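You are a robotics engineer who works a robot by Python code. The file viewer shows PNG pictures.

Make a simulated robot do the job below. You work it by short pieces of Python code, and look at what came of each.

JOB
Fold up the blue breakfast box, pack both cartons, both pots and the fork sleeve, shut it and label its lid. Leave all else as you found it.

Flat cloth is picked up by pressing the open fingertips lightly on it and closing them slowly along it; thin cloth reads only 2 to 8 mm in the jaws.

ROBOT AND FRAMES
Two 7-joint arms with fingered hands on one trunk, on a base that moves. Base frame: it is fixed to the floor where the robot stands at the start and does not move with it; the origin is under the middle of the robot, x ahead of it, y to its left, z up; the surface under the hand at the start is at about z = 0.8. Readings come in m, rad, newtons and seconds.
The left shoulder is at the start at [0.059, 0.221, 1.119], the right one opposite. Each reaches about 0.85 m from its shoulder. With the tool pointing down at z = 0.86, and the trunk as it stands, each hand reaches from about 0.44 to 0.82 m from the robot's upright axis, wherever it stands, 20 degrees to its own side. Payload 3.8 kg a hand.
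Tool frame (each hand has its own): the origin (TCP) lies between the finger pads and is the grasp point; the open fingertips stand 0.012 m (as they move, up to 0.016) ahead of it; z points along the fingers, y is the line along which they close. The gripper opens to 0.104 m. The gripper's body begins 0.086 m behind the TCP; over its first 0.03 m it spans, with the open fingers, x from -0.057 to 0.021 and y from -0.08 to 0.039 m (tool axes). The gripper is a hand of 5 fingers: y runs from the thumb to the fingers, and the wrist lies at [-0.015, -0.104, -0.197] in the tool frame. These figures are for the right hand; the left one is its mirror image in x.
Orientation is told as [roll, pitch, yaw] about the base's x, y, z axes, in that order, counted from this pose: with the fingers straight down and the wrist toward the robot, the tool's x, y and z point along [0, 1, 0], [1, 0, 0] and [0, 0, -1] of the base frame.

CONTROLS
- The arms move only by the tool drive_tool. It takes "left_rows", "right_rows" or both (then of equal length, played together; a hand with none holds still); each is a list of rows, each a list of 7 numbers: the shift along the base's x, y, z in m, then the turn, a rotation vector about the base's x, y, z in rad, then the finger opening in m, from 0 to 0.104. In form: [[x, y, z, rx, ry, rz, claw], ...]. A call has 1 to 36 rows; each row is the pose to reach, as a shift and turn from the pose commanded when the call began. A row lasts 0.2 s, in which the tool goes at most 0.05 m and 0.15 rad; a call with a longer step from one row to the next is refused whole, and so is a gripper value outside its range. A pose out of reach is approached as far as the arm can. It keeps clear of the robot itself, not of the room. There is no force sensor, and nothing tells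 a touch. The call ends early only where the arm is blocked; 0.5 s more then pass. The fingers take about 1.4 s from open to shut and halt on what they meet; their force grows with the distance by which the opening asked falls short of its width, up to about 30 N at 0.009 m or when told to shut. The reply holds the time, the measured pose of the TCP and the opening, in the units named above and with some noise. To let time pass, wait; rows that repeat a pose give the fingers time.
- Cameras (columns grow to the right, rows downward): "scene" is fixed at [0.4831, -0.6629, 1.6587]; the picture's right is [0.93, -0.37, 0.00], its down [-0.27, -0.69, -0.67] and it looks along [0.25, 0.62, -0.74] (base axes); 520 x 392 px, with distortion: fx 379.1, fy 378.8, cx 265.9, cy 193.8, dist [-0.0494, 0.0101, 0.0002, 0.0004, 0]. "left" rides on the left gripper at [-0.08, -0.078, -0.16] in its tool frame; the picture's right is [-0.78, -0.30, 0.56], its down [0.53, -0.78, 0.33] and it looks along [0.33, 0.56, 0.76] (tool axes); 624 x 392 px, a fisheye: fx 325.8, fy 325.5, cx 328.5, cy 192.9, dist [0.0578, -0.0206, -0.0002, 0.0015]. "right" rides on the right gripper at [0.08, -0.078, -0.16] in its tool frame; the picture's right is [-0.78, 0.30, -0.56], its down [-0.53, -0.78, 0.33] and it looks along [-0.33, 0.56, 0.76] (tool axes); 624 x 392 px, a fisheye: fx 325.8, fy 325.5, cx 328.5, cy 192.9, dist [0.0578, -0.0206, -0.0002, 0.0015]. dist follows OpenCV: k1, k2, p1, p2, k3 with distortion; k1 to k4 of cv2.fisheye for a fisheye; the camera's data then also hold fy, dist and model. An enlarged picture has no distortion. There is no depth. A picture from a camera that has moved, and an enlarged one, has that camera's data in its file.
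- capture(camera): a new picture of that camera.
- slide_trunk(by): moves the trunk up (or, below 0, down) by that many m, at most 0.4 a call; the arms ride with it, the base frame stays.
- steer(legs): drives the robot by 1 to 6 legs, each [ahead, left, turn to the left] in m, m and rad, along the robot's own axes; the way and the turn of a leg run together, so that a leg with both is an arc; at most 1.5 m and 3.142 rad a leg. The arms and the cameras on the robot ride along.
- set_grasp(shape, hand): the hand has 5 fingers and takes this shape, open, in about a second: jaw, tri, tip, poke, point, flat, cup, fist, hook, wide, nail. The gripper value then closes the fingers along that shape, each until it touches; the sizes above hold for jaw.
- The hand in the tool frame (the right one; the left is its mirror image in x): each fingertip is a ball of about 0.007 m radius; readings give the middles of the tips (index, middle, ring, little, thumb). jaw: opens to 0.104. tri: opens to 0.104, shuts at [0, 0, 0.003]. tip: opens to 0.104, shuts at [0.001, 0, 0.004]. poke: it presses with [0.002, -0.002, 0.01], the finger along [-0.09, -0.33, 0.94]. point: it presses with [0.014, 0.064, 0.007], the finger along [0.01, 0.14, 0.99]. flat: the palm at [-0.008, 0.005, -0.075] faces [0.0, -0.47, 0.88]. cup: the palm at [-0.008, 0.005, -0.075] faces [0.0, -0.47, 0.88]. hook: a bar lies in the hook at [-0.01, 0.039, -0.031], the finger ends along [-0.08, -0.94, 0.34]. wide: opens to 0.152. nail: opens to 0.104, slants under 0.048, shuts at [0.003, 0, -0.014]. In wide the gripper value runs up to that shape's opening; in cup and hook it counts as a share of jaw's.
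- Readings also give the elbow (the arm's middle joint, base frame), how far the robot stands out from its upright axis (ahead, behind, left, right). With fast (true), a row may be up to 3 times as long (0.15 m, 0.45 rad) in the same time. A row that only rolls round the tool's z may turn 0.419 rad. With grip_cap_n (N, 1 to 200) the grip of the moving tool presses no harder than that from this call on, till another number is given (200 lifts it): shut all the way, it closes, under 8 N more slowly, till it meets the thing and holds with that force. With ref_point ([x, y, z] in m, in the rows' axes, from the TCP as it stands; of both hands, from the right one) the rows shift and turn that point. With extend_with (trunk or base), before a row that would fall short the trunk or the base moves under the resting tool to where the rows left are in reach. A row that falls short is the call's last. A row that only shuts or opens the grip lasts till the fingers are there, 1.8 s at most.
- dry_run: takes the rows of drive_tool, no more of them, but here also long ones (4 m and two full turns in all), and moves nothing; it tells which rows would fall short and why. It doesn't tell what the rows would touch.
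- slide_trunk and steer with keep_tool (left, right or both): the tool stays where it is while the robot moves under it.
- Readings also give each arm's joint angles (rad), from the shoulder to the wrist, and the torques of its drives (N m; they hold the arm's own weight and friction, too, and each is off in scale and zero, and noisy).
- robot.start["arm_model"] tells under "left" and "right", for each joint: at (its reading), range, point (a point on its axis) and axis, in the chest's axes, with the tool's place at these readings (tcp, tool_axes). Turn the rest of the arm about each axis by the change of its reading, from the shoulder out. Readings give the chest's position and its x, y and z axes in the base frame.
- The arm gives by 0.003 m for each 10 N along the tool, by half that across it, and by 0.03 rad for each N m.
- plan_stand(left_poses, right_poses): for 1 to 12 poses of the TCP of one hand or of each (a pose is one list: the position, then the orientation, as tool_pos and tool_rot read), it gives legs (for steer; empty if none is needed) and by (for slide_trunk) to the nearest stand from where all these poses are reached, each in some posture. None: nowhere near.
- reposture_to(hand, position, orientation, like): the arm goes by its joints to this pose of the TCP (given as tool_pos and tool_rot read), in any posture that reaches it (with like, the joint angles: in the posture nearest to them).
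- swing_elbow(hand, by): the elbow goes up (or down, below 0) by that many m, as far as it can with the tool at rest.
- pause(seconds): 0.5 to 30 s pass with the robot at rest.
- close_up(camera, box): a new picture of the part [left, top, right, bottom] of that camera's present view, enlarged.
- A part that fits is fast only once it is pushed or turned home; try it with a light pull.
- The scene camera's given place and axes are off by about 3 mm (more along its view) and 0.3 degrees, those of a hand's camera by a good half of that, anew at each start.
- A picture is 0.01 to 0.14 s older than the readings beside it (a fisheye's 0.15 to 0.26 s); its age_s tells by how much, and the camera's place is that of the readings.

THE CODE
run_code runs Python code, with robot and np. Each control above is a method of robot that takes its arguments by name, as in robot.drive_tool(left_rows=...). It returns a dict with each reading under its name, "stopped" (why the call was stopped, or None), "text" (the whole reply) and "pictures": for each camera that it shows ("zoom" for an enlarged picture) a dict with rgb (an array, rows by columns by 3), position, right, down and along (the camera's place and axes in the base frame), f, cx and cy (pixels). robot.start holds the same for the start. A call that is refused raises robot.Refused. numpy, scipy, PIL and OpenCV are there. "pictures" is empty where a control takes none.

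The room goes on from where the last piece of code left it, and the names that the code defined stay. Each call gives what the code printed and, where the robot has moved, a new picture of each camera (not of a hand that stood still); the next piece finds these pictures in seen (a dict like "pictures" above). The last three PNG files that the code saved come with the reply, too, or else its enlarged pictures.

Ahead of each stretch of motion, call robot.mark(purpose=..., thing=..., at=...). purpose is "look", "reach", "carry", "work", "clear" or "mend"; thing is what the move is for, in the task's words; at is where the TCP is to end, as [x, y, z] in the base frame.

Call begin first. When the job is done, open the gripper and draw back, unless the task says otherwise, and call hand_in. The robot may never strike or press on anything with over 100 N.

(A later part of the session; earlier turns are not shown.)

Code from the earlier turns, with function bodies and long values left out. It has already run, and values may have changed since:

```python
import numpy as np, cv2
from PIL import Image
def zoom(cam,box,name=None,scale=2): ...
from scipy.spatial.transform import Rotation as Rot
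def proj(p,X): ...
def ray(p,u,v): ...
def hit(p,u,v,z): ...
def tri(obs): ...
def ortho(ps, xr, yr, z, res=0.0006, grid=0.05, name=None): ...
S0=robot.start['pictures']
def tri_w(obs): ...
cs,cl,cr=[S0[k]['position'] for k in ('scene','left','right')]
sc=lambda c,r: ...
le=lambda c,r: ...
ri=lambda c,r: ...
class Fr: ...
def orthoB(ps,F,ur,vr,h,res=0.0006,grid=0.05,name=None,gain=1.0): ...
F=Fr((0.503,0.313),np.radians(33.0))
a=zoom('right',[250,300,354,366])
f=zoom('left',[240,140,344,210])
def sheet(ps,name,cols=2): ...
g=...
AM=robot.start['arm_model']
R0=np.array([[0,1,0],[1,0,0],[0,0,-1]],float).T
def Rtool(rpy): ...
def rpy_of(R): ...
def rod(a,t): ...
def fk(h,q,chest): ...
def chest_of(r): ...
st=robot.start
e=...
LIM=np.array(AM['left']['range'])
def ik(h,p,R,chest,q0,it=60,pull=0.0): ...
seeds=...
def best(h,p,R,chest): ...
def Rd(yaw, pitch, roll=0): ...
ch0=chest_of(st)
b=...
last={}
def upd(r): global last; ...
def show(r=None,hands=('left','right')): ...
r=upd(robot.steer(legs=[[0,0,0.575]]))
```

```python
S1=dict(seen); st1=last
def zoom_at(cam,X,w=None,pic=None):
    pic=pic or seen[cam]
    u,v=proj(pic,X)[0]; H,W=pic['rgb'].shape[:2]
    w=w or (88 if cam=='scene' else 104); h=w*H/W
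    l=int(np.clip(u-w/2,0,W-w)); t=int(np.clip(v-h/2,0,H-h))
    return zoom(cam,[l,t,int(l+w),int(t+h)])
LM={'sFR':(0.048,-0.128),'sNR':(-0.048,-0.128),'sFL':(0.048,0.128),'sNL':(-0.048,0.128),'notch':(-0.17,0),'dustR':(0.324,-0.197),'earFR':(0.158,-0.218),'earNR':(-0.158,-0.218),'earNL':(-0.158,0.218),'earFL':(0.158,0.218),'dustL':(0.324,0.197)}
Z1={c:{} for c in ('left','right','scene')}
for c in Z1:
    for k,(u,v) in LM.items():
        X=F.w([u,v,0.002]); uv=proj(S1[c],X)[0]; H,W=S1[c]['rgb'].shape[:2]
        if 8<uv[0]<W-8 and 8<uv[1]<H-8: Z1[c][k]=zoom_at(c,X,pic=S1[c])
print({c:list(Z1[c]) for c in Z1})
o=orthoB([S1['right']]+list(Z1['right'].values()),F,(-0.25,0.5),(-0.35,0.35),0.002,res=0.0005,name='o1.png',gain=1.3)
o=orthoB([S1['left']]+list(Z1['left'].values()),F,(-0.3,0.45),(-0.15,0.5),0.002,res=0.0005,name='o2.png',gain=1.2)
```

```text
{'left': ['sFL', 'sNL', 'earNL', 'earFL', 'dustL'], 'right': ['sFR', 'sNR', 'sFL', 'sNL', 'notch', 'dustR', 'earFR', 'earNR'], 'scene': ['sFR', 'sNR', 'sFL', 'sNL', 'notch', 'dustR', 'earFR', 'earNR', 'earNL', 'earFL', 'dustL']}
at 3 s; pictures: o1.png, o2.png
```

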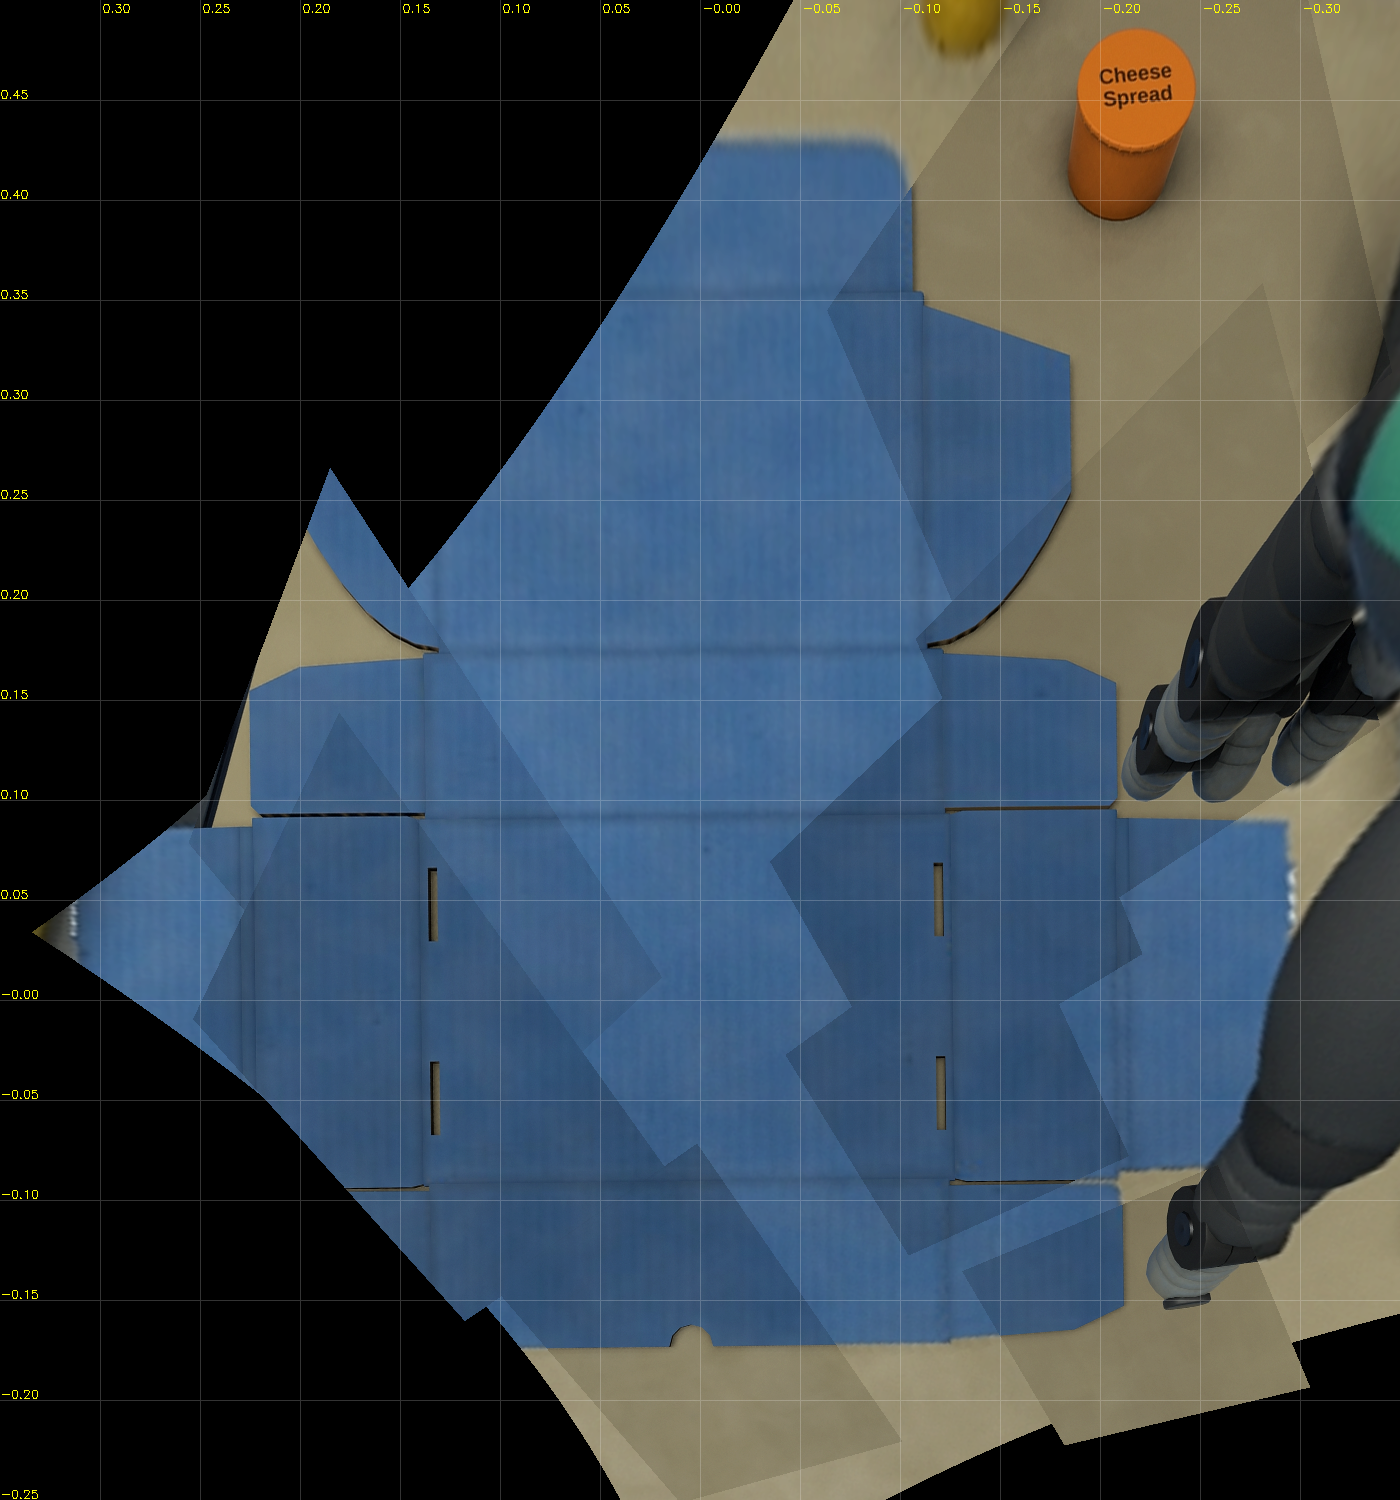

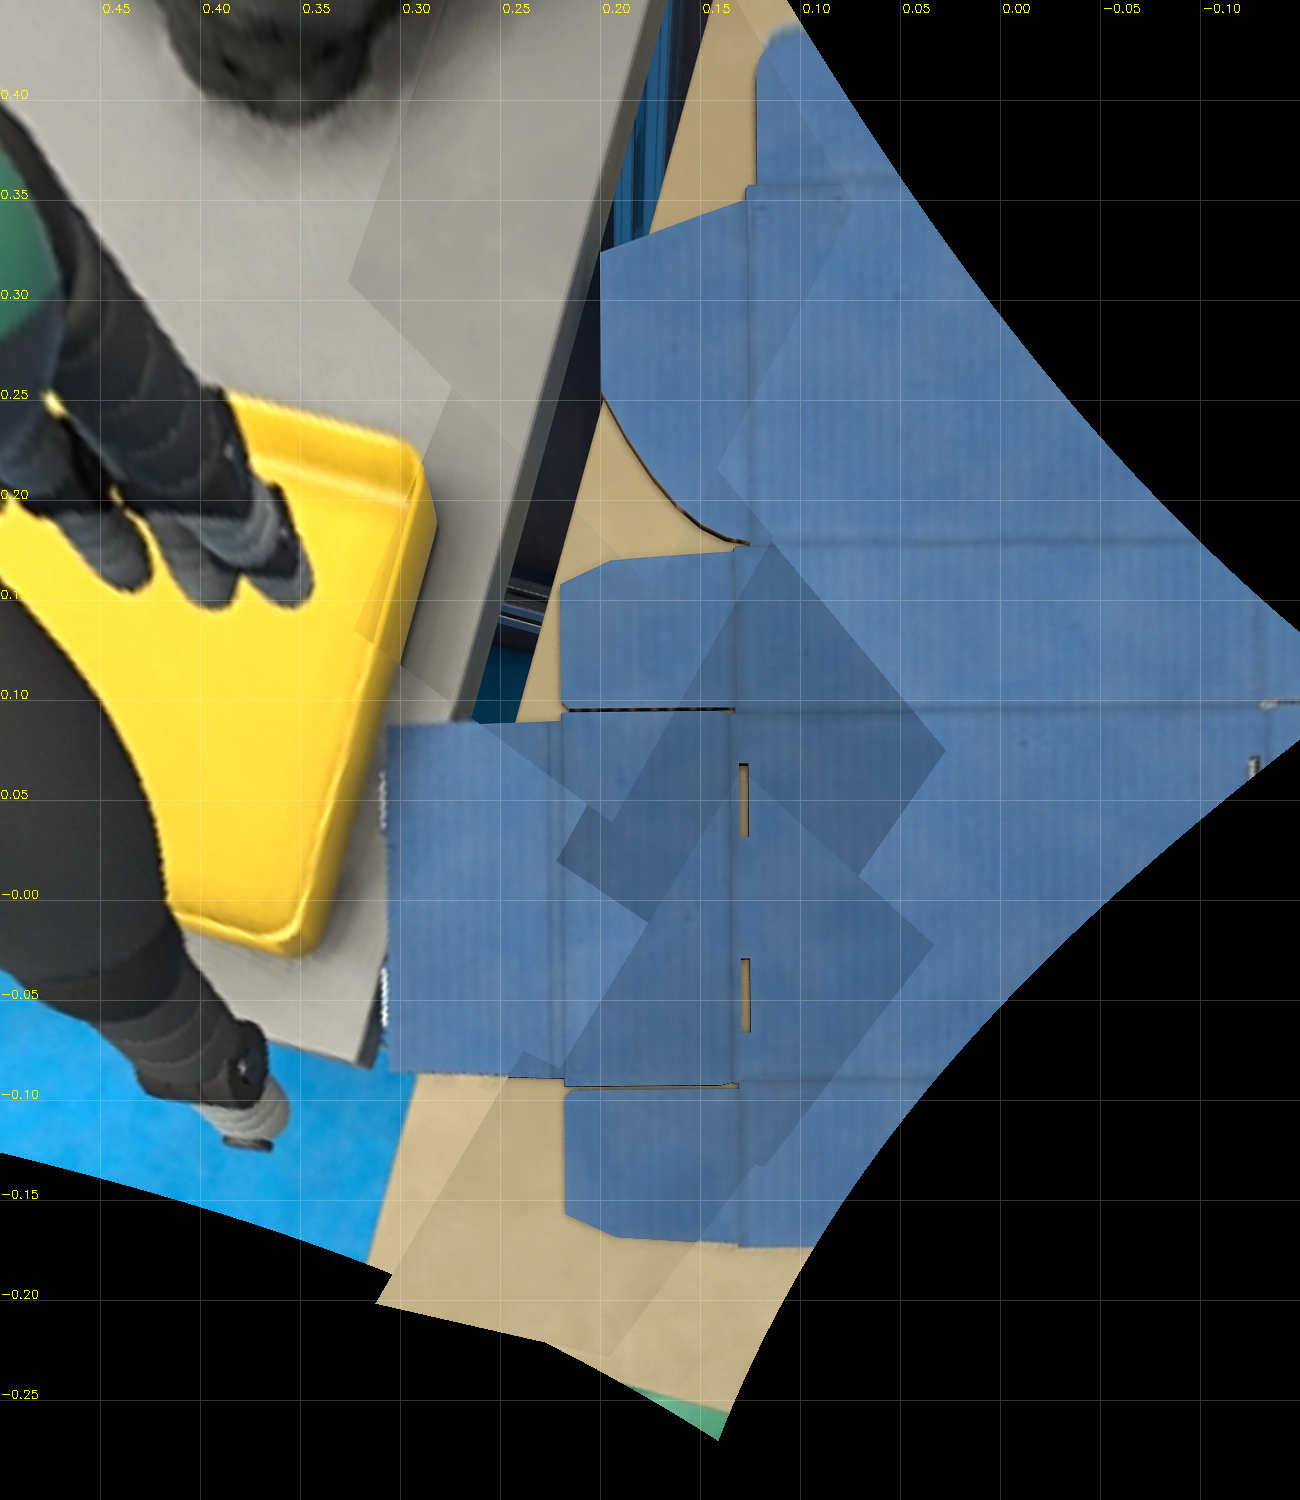

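```python
from scipy.optimize import least_squares
def ob(u0,v0,h): return lambda c,r: F.w([u0-r*.0005,v0-c*.0005,h])
views=[('scene',S0['scene'],ob(.5,.35,.003),dict(sFR=(951.5,901),sNR=(951.5,1097),sFL=(439,900),sNL=(439,1096.5),dustR=(1091,351),dustL=(298,349),earFR=(1135,685),earNL=(257,1314),inN=(1310,1173),inF=(1310,827))),
('left',S0['left'],ob(.4,.25,.003),dict(sFR=(762.5,702),sNR=(762,896),sFL=(256.5,702),dustR=(900,149),earFR=(943,485),earFL=(75,487),inN=(1116,970),inF=(1116,627),earNR=(943,1111))),
('right',S1['right'],ob(.5,.35,.002),dict(sFR=(938.5,899.5),sNR=(941,1093),sFL=(433,905),sNL=(435,1098.5),dustR=(1070,355),earFR=(1116,683),earFL=(250,690),earNR=(1124,1305))),
('left',S1['left'],ob(.45,.5,.002),dict(sFL=(744,800),sNL=(745.5,996),dustL=(601,252),earFL=(560,585),earNL=(565,1214))),
('right',S0['right'],lambda c,r:np.array([.95-r*.0005,.25-c*.0005,.8]),dict(sFR=(33,671),sNR=(140,835),inN=(482,706),inF=(295,417),earNR=(412,919),earFR=(71,390)))]
names=sorted({k for v in views for k in v[3]})
def camR(p): return np.stack([p['right'],p['down'],p['along']],1)
def resid(x,pr=False):
    corr={'scene':x[0:6],'left':x[6:12],'right':x[12:18]}; z=x[18]; L=x[19:19+2*len(names)].reshape(-1,2); vn=x[19+2*len(names):].reshape(-1,6)
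    out=[]
    for i,(cam,p,f,d) in enumerate(views):
        R=camR(p); c=corr[cam]+vn[i]; pos=p['position']+R@c[:3]; Rn=R@Rot.from_rotvec(c[3:]).as_matrix()
        for k,(cc,rr) in d.items():
            dd=Rn@(R.T@(f(cc,rr)-p['position'])); X=pos+dd*(z-pos[2])/dd[2]
            e=X[:2]-L[names.index(k)]; out+=list(e/0.0005)
            if pr: print(cam,k,(e*1000).round(1))
        out+=list(vn[i]/np.r_[[.0004]*3,[.0015]*3]*(10 if cam=='scene' else 1))
    out+=list(x[0:6]/np.r_[.003,.003,.005,[.0052]*3])+list(x[6:12]/np.r_[[.0018]*3,[.003]*3])+list(x[12:18]/np.r_[[.0018]*3,[.003]*3])
    return np.array(out)
L0=[next(f(*d[k])[:2] for _,_,f,d in views if k in d) for k in names]
x0=np.r_[np.zeros(18),0.802,np.ravel(L0),np.zeros(6*len(views))]
s=least_squares(resid,x0,x_scale=1e-3); print(s.cost, s.x[:18].reshape(3,6).round(4), 'z',s.x[18]); resid(s.x,True)
print(s.x[19+2*len(names):].reshape(-1,6).round(4))
C=np.linalg.inv(s.jac.T@s.jac); print('sz',np.sqrt(C[18,18]))
for k,l in zip(names,s.x[19:19+2*len(names)].reshape(-1,2)): print(k,F.b([l[0],l[1],.8]).round(4))
for c in ('left','right'):
    print([ (Z1[c][k]['position'],Z1[c][k]['along']) for k in list(Z1[c])[:3]], S1[c]['position'],S1[c]['along'])
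```

```text
39.08716120508966 [[ 0.0011  0.0018 -0.0095 -0.0017  0.0034 -0.0052]
 [-0.0021  0.0043  0.001  -0.0011  0.0011 -0.0004]
 [ 0.0003  0.0029 -0.0017 -0.0011  0.0065  0.0006]] z 0.7951258550228102
scene sFR [-0.  -0.1]
scene sNR [-0.1 -0.2]
scene sFL [0.1 0.1]
scene sNL [-0.1  0.1]
scene dustR [-0.3 -0. ]
scene dustL [ 0.1 -0. ]
scene earFR [-0.3 -0.1]
scene earNL [0.2 0. ]
scene inN [0.1 0. ]
scene inF [0.3 0.3]
left sFR [-0.1 -0.6]
left sNR [-0.  -0.2]
left sFL [0.3 0.2]
left dustR [0.5 0.2]
left earFR [-0.5 -0. ]
left earFL [ 0.2 -0. ]
left inN [0.3 0.2]
left inF [-0.3  0.3]
left earNR [ 0.1 -0.2]
right sFR [-0.   0.2]
right sNR [0.2 0.1]
right sFL [-0.6 -0.1]
right sNL [-0.1  0.4]
right dustR [-0.2 -0.1]
right earFR [0.1 0.7]
right earFL [ 0.1 -0.3]
right earNR [0.8 0.2]
left sFL [ 0.3 -0.2]
left sNL [ 0.2 -0.5]
left dustL [-0.1  0. ]
left earFL [-0.3  0.4]
left earNL [-0.2 -0. ]
right sFR [0.2 0.5]
right sNR [-0.   0.4]
right inN [-0.5 -0.3]
right inF [-0.  -0.6]
right earNR [-0.9  0. ]
right earFR [ 0.7 -0.6]
[[ 0.      0.     -0.     -0.      0.     -0.    ]
 [-0.      0.0003 -0.0001 -0.0018  0.0011 -0.0006]
 [ 0.0003  0.0006 -0.0002 -0.0034  0.0021  0.0027]
 [-0.0001 -0.0001  0.0002  0.0015 -0.0008  0.0005]
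 [-0.0003 -0.0004  0.0001  0.0031 -0.0005 -0.0025]]
sz 0.0016571565255414937
dustL [0.3298 0.2035 0.    ]
dustR [ 0.3322 -0.196   0.    ]
earFL [0.1606 0.224  0.    ]
earFR [ 0.1627 -0.2188  0.    ]
earNL [-0.1588  0.222   0.    ]
earNR [-0.1566 -0.2193  0.    ]
inF [ 0.0904 -0.3073  0.    ]
inN [-0.0849 -0.3077  0.    ]
sFL [0.0512 0.1314 0.    ]
sFR [ 0.0523 -0.1264  0.    ]
sNL [-0.0482  0.1309  0.    ]
sNR [-0.0469 -0.1266  0.    ]
[(array([0.2719, 0.3928, 1.1727]), array([ 0.2866,  0.5826, -0.7605])), (array([0.2719, 0.3928, 1.1727]), array([ 0.2866,  0.5826, -0.7605])), (array([0.2719, 0.3928, 1.1727]), array([ 0.2866,  0.5826, -0.7605]))] [0.2719 0.3928 1.1727] [ 0.2866  0.5826 -0.7605]
[(array([0.3922, 0.1601, 1.1565]), array([ 0.6487,  0.0233, -0.7607])), (array([0.3922, 0.1601, 1.1565]), array([ 0.6487,  0.0233, -0.7607])), (array([0.3922, 0.1601, 1.1565]), array([ 0.6487,  0.0233, -0.7607]))] [0.3922 0.1601 1.1565] [ 0.6487  0.0233 -0.7607]
at 3 s; pictures: none, as the robot has not moved
```

```python
def resid2(x,pr=False):
    od=x[-3:]; x=x[:-3]
    corr={'scene':x[0:6],'left':x[6:12],'right':x[12:18]}; z=x[18]; L=x[19:19+2*len(names)].reshape(-1,2); vn=x[19+2*len(names):].reshape(-1,6)
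    out=[]
    for i,(cam,p,f,d) in enumerate(views):
        R=camR(p); c=corr[cam]+vn[i]; pos=p['position']+R@c[:3]; Rn=R@Rot.from_rotvec(c[3:]).as_matrix()
        if i in (2,3):
            Q=Rot.from_euler('z',od[2]).as_matrix(); pos=Q@pos+[od[0],od[1],0]; Rn=Q@Rn
        for k,(cc,rr) in d.items():
            dd=Rn@(R.T@(f(cc,rr)-p['position'])); X=pos+dd*(z-pos[2])/dd[2]
            e=X[:2]-L[names.index(k)]; out+=list(e/0.0005)
        out+=list(vn[i]/np.r_[[.0004]*3,[.0015]*3]*(10 if cam=='scene' else 1))
    out+=list(x[0:6]/np.r_[.003,.003,.005,[.0052]*3])+list(x[6:12]/np.r_[[.0018]*3,[.003]*3])+list(x[12:18]/np.r_[[.0018]*3,[.003]*3])+list(od/0.01)
    return np.array(out)
s2=least_squares(resid2,np.r_[x0,0,0,0],x_scale=1e-3); print(s2.cost, s2.x[:18].reshape(3,6).round(4), 'z',s2.x[18],'odo',s2.x[-3:])
print(s2.x[19+2*len(names):-3].reshape(-1,6).round(4))
C=np.linalg.inv(s2.jac.T@s2.jac); print('sz',np.sqrt(C[18,18]))
for k,l in zip(names,s2.x[19:19+2*len(names)].reshape(-1,2)): print(k,F.b([l[0],l[1],.8]).round(4))
# fingertips in the scene camera
def tips_w(r,h): return np.array(r[h+'_fingertips'])@Rtool(r[h+'_tool_rot']).T+np.array(r[h+'_tool_pos'])
def draw_tips(p,r,hands=('left','right'),scale=1):
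    im=cv2.resize(p['rgb'],None,fx=scale,fy=scale,interpolation=cv2.INTER_CUBIC).copy()
    for h in hands:
        for X in tips_w(r,h):
            uv=proj(p,X)[0]; rad=0.007*p['f']/max(1e-3,(X-p['position'])@p['along'])
            if np.all(np.abs(uv)<5000): cv2.circle(im,tuple(np.round((uv+0.5)*scale*16-8).astype(int)),int(rad*scale*16),(255,0,0),1,cv2.LINE_AA,4)
    return im
zs=zoom_at('scene',np.array(last['right_tool_pos'])+[0,0,0.03]); zsl=zoom_at('scene',np.array(last['left_tool_pos'])+[0,0,0.03])
sheet([draw_tips(zs,last,scale=1),draw_tips(zsl,last),draw_tips(g[0],st),draw_tips(g[1],st)],'s1.png')
sheet([draw_tips(a,st),draw_tips(b if isinstance(b,dict) else zoom('right',[315,130,419,210]),last),draw_tips(e if isinstance(e,dict) else zoom('left',[310,300,414,366]),st),draw_tips(f,st)],'s2.png')
```

```text
16.485657799527868 [[-0.0015 -0.001   0.     -0.0037  0.0044 -0.0028]
 [-0.0004  0.0007  0.0009 -0.0021  0.0013  0.    ]
 [ 0.0014  0.0004  0.0003  0.0008  0.0051 -0.0019]] z 0.8000757147303051 odo [-0.00204607 -0.00147098 -0.01022974]
[[-0.     -0.      0.     -0.      0.     -0.    ]
 [ 0.0002 -0.     -0.0002  0.0004  0.0023  0.0006]
 [ 0.0002  0.0003 -0.     -0.0014  0.0012  0.0002]
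 [-0.0002  0.      0.0003 -0.0009 -0.0019 -0.0006]
 [-0.0001 -0.0003  0.      0.0016  0.0001 -0.0007]]
sz 0.002073692198341002
dustL [0.3234 0.193  0.    ]
dustR [ 0.3249 -0.2001  0.    ]
earFL [0.1571 0.2143 0.    ]
earFR [ 0.1579 -0.2218  0.    ]
earNL [-0.1578  0.2143  0.    ]
earNR [-0.1567 -0.2217  0.    ]
inF [ 0.0866 -0.3088  0.    ]
inN [-0.0861 -0.3089  0.    ]
sFL [0.0489 0.1235 0.    ]
sFR [ 0.0493 -0.1305  0.    ]
sNL [-0.0491  0.1236  0.    ]
sNR [-0.0484 -0.1306  0.    ]
at 3 s; pictures: s1.png, s2.png
```

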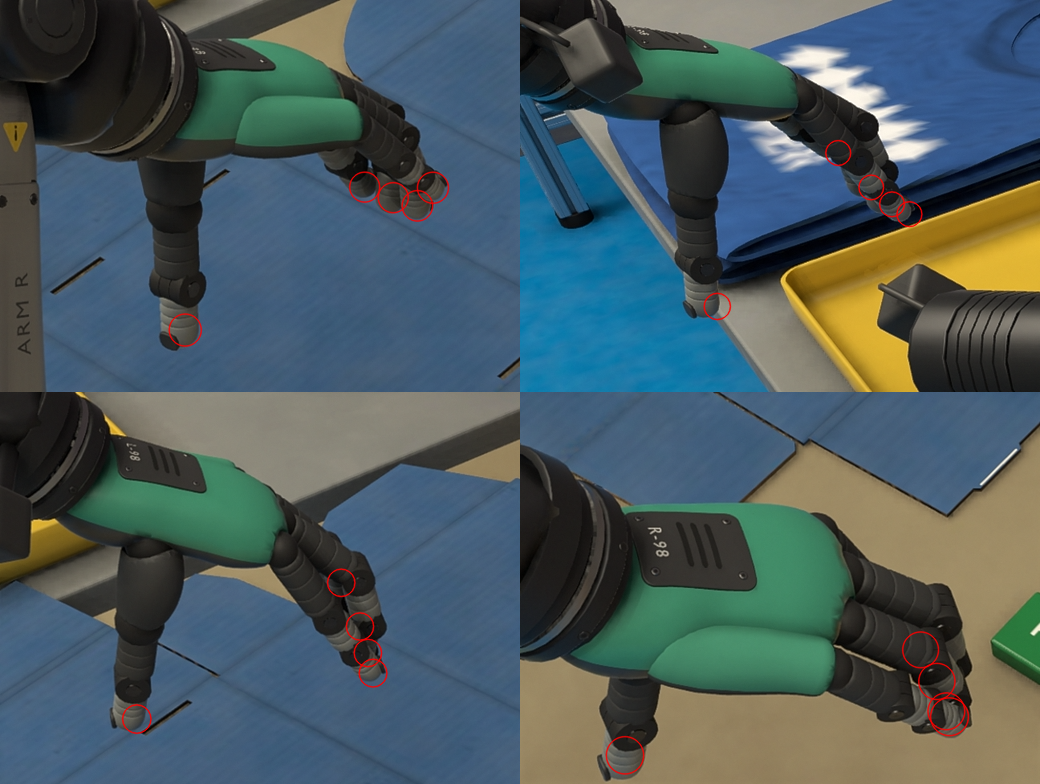

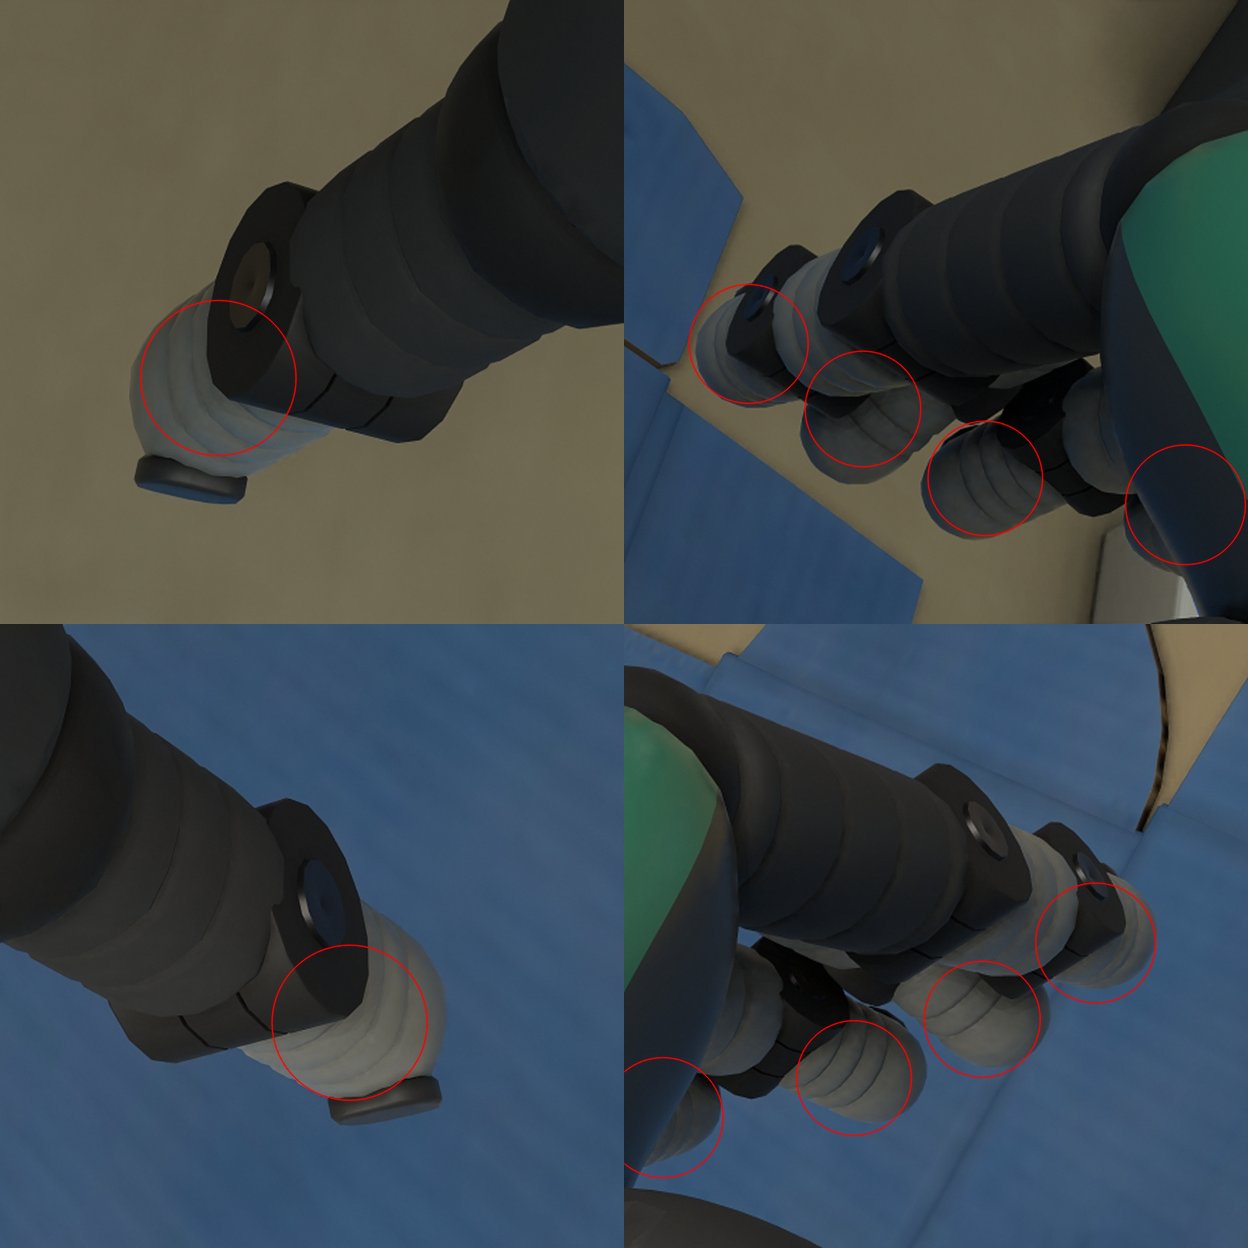

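```python
CORR={'scene':s2.x[0:6].copy(),'left':s2.x[6:12].copy(),'right':s2.x[12:18].copy()}; ODO=s2.x[-3:].copy()
def fix(p,cam):
    if p.get('fixed'): return p
    q=dict(p); R=camR(p); c=CORR[cam]; pos=p['position']+R@c[:3]; Rn=R@Rot.from_rotvec(c[3:]).as_matrix()
    if cam=='scene':
        Q=Rot.from_euler('z',ODO[2]).as_matrix(); pos=Q.T@(pos-[ODO[0],ODO[1],0]); Rn=Q.T@Rn
    q.update(position=pos,right=Rn[:,0],down=Rn[:,1],along=Rn[:,2],fixed=True); return q
def V(cam): return fix(seen[cam],cam)
def Z(cam,X,w=None,pic=None): return fix(zoom_at(cam,X,w,pic or V(cam)),cam)
F_true0=F
Q=Rot.from_euler('z',ODO[2]).as_matrix(); c=Q.T@(F.w([0.0002,-0.0035,0])-[ODO[0],ODO[1],0])
F=Fr(c[:2],np.radians(33.05)-ODO[2],0.799); print(F.c,np.degrees(F.a))
CMD={}
def sync(r=None,hands=('left','right')):
    r=r or last
    for h in hands: CMD[h]=[np.array(r[h+'_tool_pos']),Rtool(r[h+'_tool_rot']),CMD[h][2] if h in CMD else 0.104]
sync()
from scipy.spatial.transform import Slerp
def RB(yaw,pitch,roll=0,Fx=None): return (Fx or F).R@Rd(yaw,pitch,roll)
def path(h,wps,vmax=0.04,wmax=0.13,start=None):
    """wps: (pos,R,grip[,n rows]); straight pieces -> list of absolute poses"""
    p0,Ra,g0=start or CMD[h]; out=[]
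    for wp in wps:
        p1=p0 if wp[0] is None else np.array(wp[0],float); Rb=Ra if wp[1] is None else wp[1]; g1=g0 if wp[2] is None else wp[2]
        rv=Rot.from_matrix(Rb@Ra.T).as_rotvec()
        n=max(1,int(np.ceil(np.linalg.norm(p1-p0)/vmax-1e-6)),int(np.ceil(np.linalg.norm(rv)/wmax-1e-6)))
        if len(wp)>3: n=max(n,wp[3])
        for k in range(1,n+1):
            t=k/n; out.append((p0+(p1-p0)*t,Rot.from_rotvec(rv*t).as_matrix()@Ra,g0+(g1-g0)*t))
        p0,Ra,g0=p1,Rb,g1
    return out
def rows_of(h,poses):
    p0,Ra,_=CMD[h]
    return [[float(x) for x in np.r_[p-p0,Rot.from_matrix(R@Ra.T).as_rotvec(),g]] for p,R,g in poses]
def stretch(ps,n,h):
    if len(ps)==n: return ps
    full=[tuple(CMD[h])]+ps; out=[]
    for k in range(1,n+1):
        t=k*len(ps)/n; i=min(int(np.floor(t+1e-9)),len(ps)-1); f_=t-i; A,B=full[i],full[i+1]
        out.append((A[0]+(B[0]-A[0])*f_,Rot.from_rotvec(Rot.from_matrix(B[1]@A[1].T).as_rotvec()*f_).as_matrix()@A[1],A[2]+(B[2]-A[2])*f_))
    return out
def go(L=None,R=None,dry=False,pad='stretch',quiet=False,**kw):
    P={h:v for h,v in (('left',L),('right',R)) if v}
    n=max(len(v) for v in P.values())
    for h in P: P[h]=stretch(P[h],n,h) if pad=='stretch' else P[h]+[P[h][-1]]*(n-len(P[h]))
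    if dry:
        k=int(np.ceil(n/36)); idx=list(range(n-1,-1,-k))[::-1]
        r=robot.dry_run(**{h+'_rows':rows_of(h,[P[h][i] for i in idx]) for h in P}); print('dry',n,'rows:',r['text'][:700]); return r
    for i in range(0,n,36):
        r=upd(robot.drive_tool(**{h+'_rows':rows_of(h,P[h][i:i+36]) for h in P},**kw))
        for h in P: CMD[h]=list(P[h][min(i+35,n-1)])
        if r['stopped']:
            print('STOPPED',r['stopped']); print(r['text']); break
    if not quiet:
        show(r,hands=tuple(P))
        for h in P: print('  err',h,(1000*F.R.T@(np.array(r[h+'_tool_pos'])-CMD[h][0])).round(1),'rot',np.degrees(F.R.T@Rot.from_matrix(Rtool(r[h+'_tool_rot'])@CMD[h][1].T).as_rotvec()).round(1),'tips',np.round(r[h+'_fingertips'],4).tolist())
    return r
Lp=path('left',[(F.w([0.02,0.05,0.05]),RB(-75,0),0.06)])
Rp=path('right',[(F.w([-0.175,-0.085,0.05]),RB(0,20),0.04)])
go(Lp,Rp,dry=True)
ch=chest_of(last)
for h,pp in (('left',Lp),('right',Rp)):
    b_=best(h,pp[-1][0],pp[-1][1],ch); print(h,b_[2].round(2),b_[4],b_[5],b_[3][3].round(3))
r=robot.capture(camera='scene'); print(r.keys())
```

```text
[0.50390552 0.31681587 0.799     ] 33.636120793412005
dry 10 rows: every row is in reach
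left fingertips at the last pose, as now bent (base frame): [[0.532, 0.326, 0.846], [0.544, 0.338, 0.845], [0.556, 0.35, 0.849], [0.563, 0.363, 0.868], [0.448, 0.408, 0.847]]
right fingertips at the last pose, as now bent (base frame): [[0.449, 0.183, 0.866], [0.46, 0.169, 0.865], [0.468, 0.154, 0.869], [0.469, 0.137, 0.886], [0.361, 0.117, 0.827]]
left [ 1.48  0.35 -1.67  0.91  2.07 -0.89 -0.98] 0.7533908188947679 1.3741881442469742e-06 [0.106 0.42  1.127]
right [-0.26  0.06 -0.4   2.31 -0.44 -1.02  0.39] 0.1984894288581751 1.2879079322440938e-07 [ 0.093 -0.211  0.902]
dict_keys(['stopped', 'text', 'taken', 'pictures'])
at 3 s; pictures: scene
```

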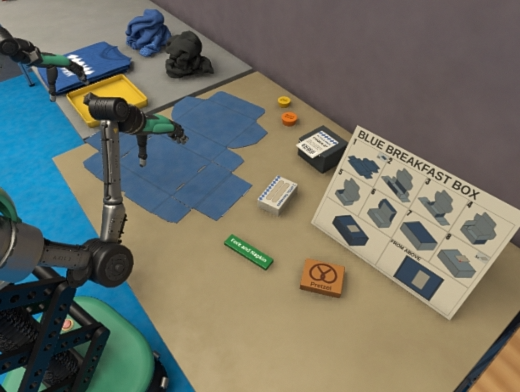

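```python
robot.mark(purpose='reach',thing='blue breakfast box, front wall',at=list(Rp[-1][0]))
r=upd(robot.set_grasp(shape='nail',hand='right')); print(r['right_fingertips'],r['right_finger_gap'])
r=go(Lp,Rp)
```

```text
[[0.0007, 0.0573, 0.0029], [-0.0094, -0.0041, -0.0449], [-0.0253, -0.0073, -0.0517], [-0.0371, -0.0091, -0.0562], [-0.0005, -0.059, 0.002]] 0.1032
t 7.2 stopped None base [-0.0051, -0.0019, 0.57] chest [0.0001, 0.0, 1.1876] [0.8345, 0.5414, -0.1028]
left B [0.0194 0.049  0.0497] ypr [-74.9  -0.3  -0.1] gap 0.0605 jaw q [1.005, 0.11, -0.508, 0.925, 0.993, -1.356, -0.986] elb [0.109 0.356 1.022] tau [12.48, -1.82, 3.49, 5.25, 0.47, 0.35, -0.16]
right B [-0.1762 -0.089   0.0496] ypr [ 0.1 19.8  0. ] gap 0.0414 nail q [-0.122, 0.349, -0.518, 2.327, -0.401, -1.138, 0.67] elb [ 0.166 -0.257  0.908] tau [5.26, -0.46, 1.46, 6.2, -0.31, 0.57, -0.01]
  err left [-0.6 -1.  -0.3] rot [0.3 0.1 0.1] tips [[-0.006, 0.0367, 0.0037], [0.0111, 0.0362, 0.0042], [0.026, 0.0365, 0.0008], [0.0417, 0.0389, -0.0122], [-0.0002, -0.037, 0.0029]]
  err right [-1.2 -4.  -0.4] rot [-0.   0.2  0.1] tips [[0.0015, 0.0269, -0.0143], [-0.0091, -0.0043, -0.047], [-0.0245, -0.0069, -0.0549], [-0.0361, -0.0075, -0.0623], [0.0004, -0.0281, -0.0149]]
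at 7 s; pictures: scene, right, left
```

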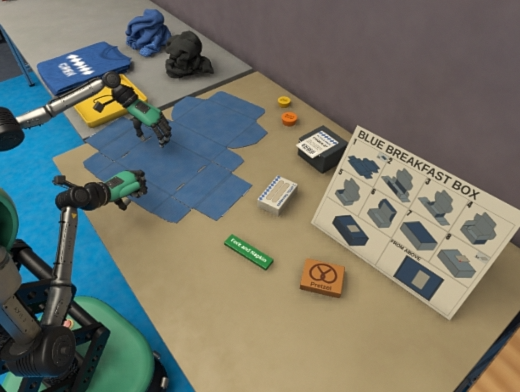

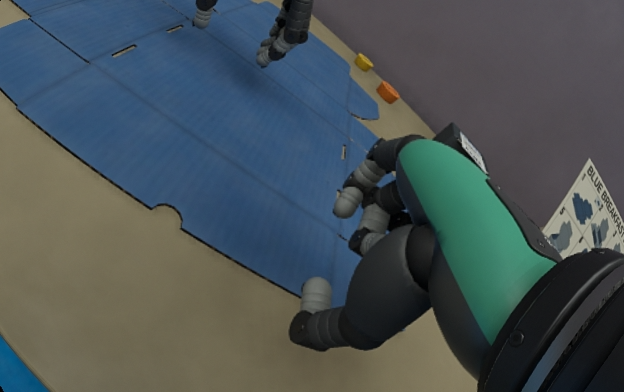

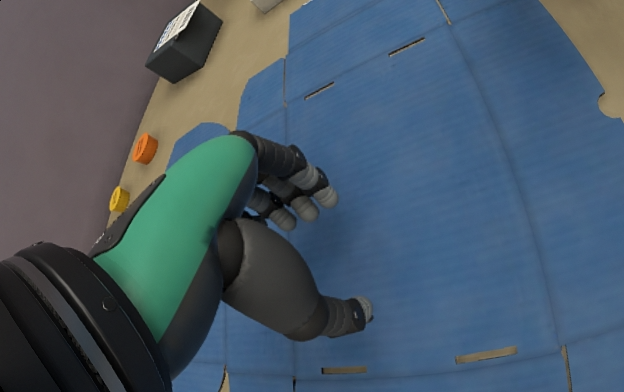

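```python
T=tips_w(last,'right'); print(F.b(T).round(4))
a=Z('scene',T[4]+[0.01,0.01,0.02]); b=Z('right',T[4],w=120); c=Z('right',T[0]); d=Z('scene',tips_w(last,'left')[0])
Image.fromarray(draw_tips(a,last,scale=3)).save('a1.png')
sheet([draw_tips(b,last,('right',)),draw_tips(c,last,('right',)),draw_tips(d,last)],'s1.png')
zz=[Z('right',F.w([-0.174,v,0.002]),w=130) for v in (-0.07,0,0.07)]+[Z('right',F.w([u,v,0.002])) for u,v in ((-0.048,0.127),(0.048,0.127),(0.048,-0.127))]
o=orthoB([V('right')]+zz,F,(-0.25,0.2),(-0.25,0.35),0.002,res=0.0005,name='o1.png',gain=1.3)
```

```text
[[-0.1558 -0.0875  0.0722]
 [-0.1962 -0.0982  0.0924]
 [-0.2013 -0.1136  0.0989]
 [-0.2043 -0.1252  0.1057]
 [-0.2077 -0.0887  0.0541]]
at 7 s; pictures: a1.png, s1.png, o1.png
```

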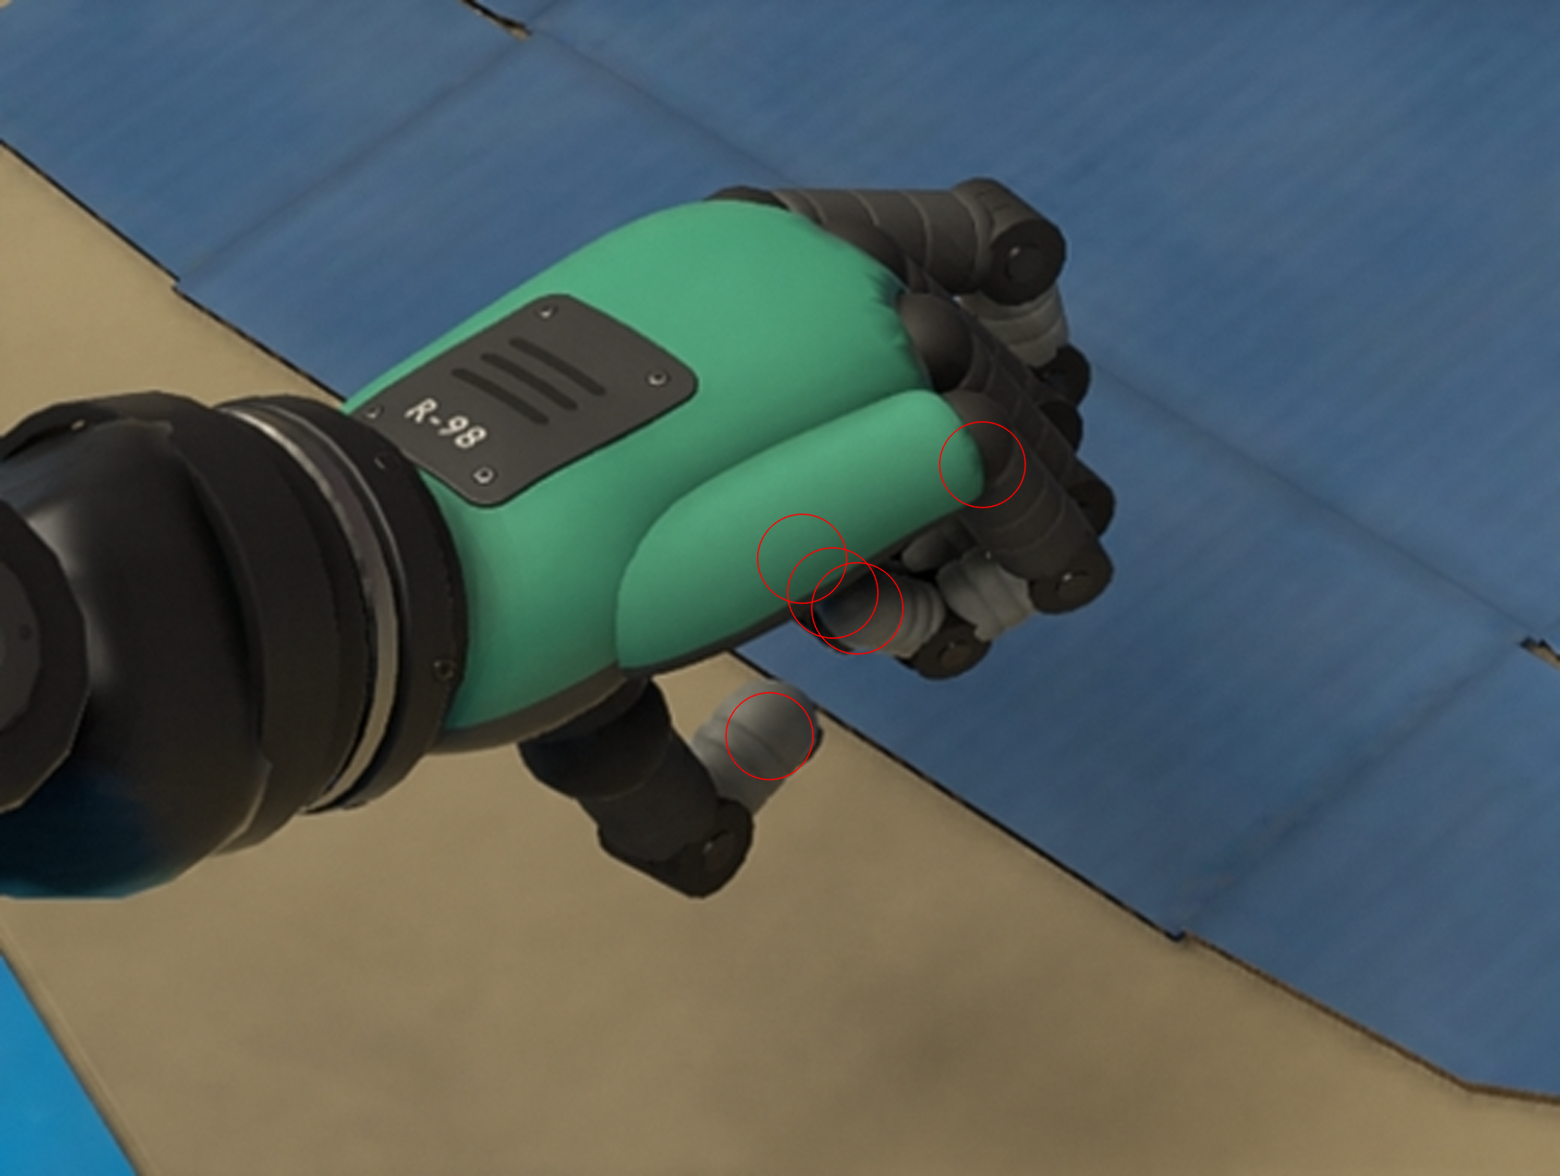

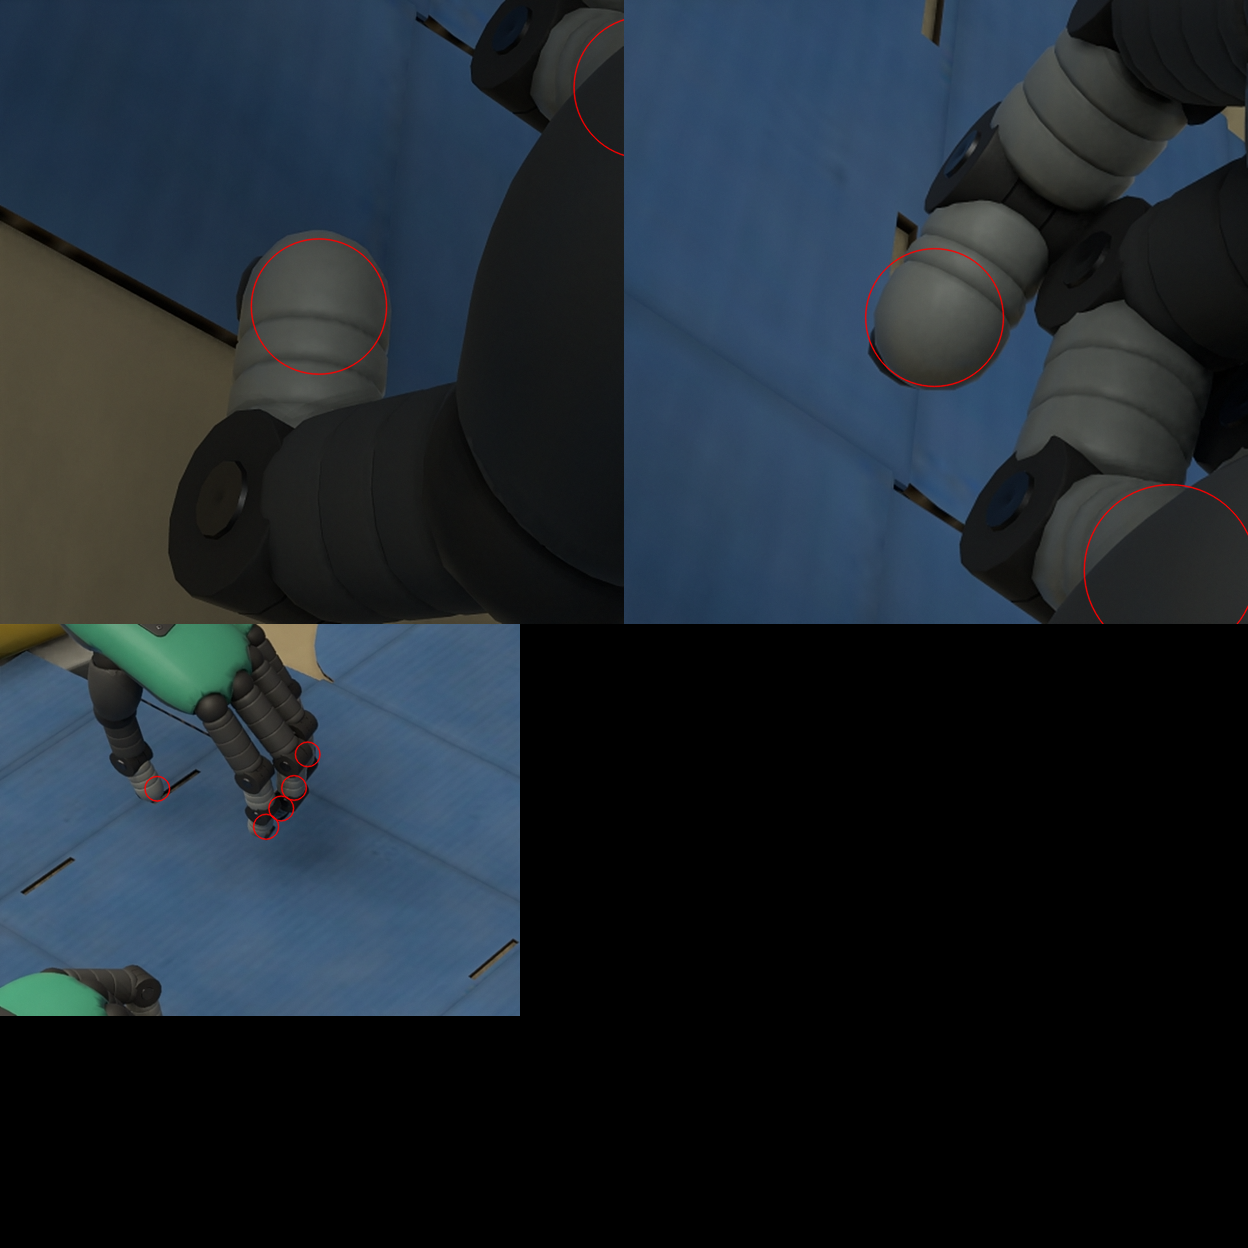

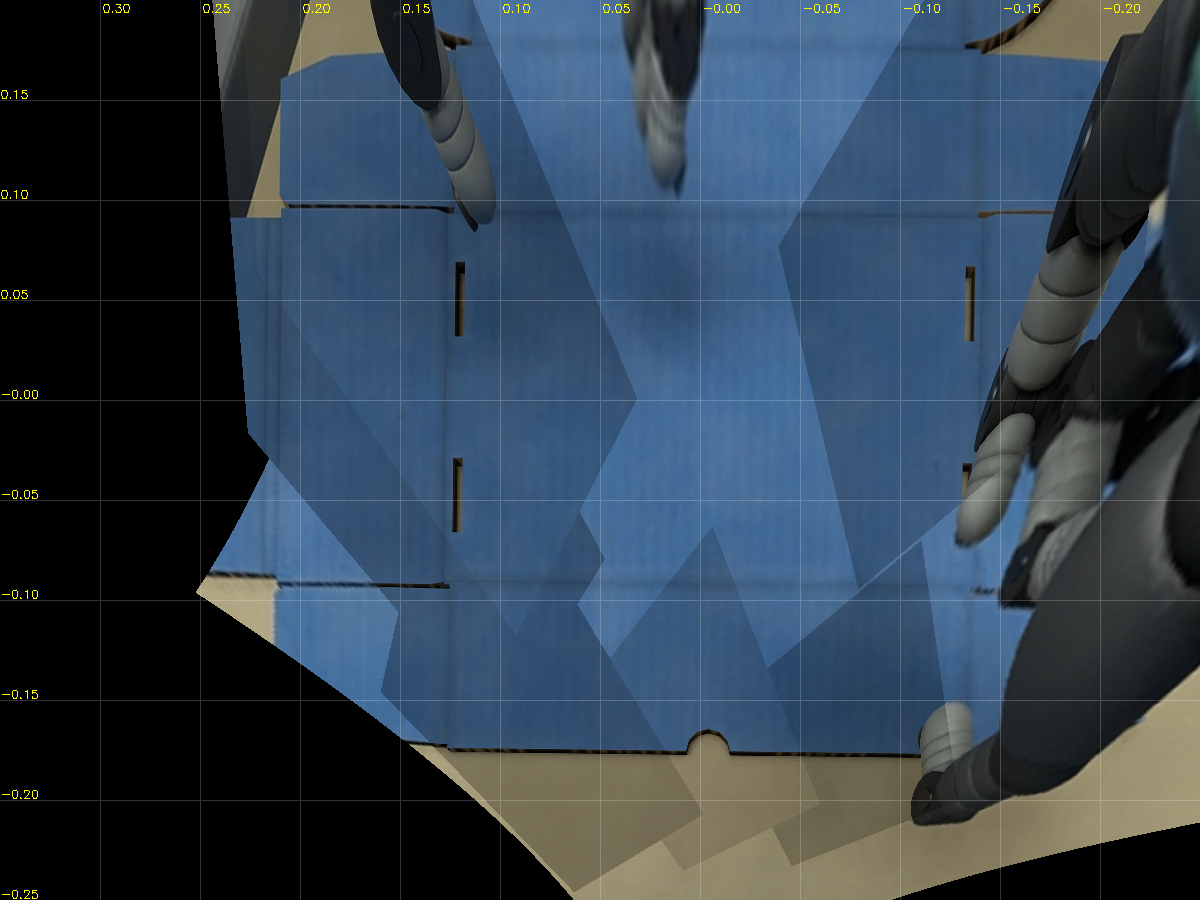

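```python
def to_tool(r,h,X): return (np.asarray(X)-r[h+'_tool_pos'])@Rtool(r[h+'_tool_rot'])
def hit_tool(p,u,v,r,h,x):
    o=to_tool(r,h,p['position']); d=ray(p,u,v)@Rtool(r[h+'_tool_rot']); return o+d*(x-o[0])/d[0]
print('thumb IP cap',[hit_tool(b,222,498,last,'right',x).round(4) for x in (0.009,0.010,0.011)])
print('thumb ball',hit_tool(b,317,301,last,'right',0.0004).round(4))
print('thumb nail corner',[hit_tool(b,258,259,last,'right',x).round(4) for x in (0.0054,0.005)], hit_tool(b,238,305,last,'right',0.0054).round(4))
print('scene IP cap',hit_tool(a,715/3,852/3,last,'right',-0.0095).round(4),'ball',hit_tool(a,770/3,725/3,last,'right',0.0004).round(4),'nail',hit_tool(a,822/3,728/3,last,'right',-0.0045).round(4))
print('index DIP cap',hit_tool(c,965-624,155,last,'right',0.0105).round(4),'ball',hit_tool(c,939-624,322,last,'right',0.0015).round(4),'nail',hit_tool(c,870-624,350,last,'right',0.0065).round(4),hit_tool(c,880-624,372,last,'right',0.0065).round(4))
# left hand as seen from the side by the right camera
TL=tips_w(last,'left')
e=Z('right',TL[4]+[0,0,0.005]); f=Z('right',TL[0]+[0,0,0.005]); gL=Z('left',TL[4]); hL=Z('left',TL[0])
sheet([draw_tips(x,last,('left',)) for x in (e,f,gL,hL)],'s1.png')
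zz=[Z('left',F.w([u,v,0.002])) for u,v in ((-0.048,0.127),(0.048,0.127),(0.048,-0.127),(-0.048,-0.127),(-0.174,0))]
o=orthoB([V('left')]+zz,F,(-0.25,0.2),(-0.25,0.35),0.002,res=0.0005,name='o1.png',gain=1.3)
```

```text
thumb IP cap [array([ 0.009, -0.051, -0.025]), array([ 0.01  , -0.0514, -0.0269]), array([ 0.011 , -0.0518, -0.0288])]
thumb ball [ 0.0004 -0.0275 -0.0143]
thumb nail corner [array([ 0.0054, -0.0244, -0.008 ]), array([ 0.005 , -0.0241, -0.0071])] [ 0.0054 -0.0295 -0.0072]
scene IP cap [-0.0095 -0.0482 -0.0194] ball [ 0.0004 -0.0267 -0.016 ] nail [-0.0045 -0.0224 -0.0116]
index DIP cap [ 0.0105  0.0363 -0.0266] ball [ 0.0015  0.0258 -0.0156] nail [ 0.0065  0.02   -0.0131] [ 0.0065  0.0161 -0.0168]
at 7 s; pictures: s1.png, o1.png
```

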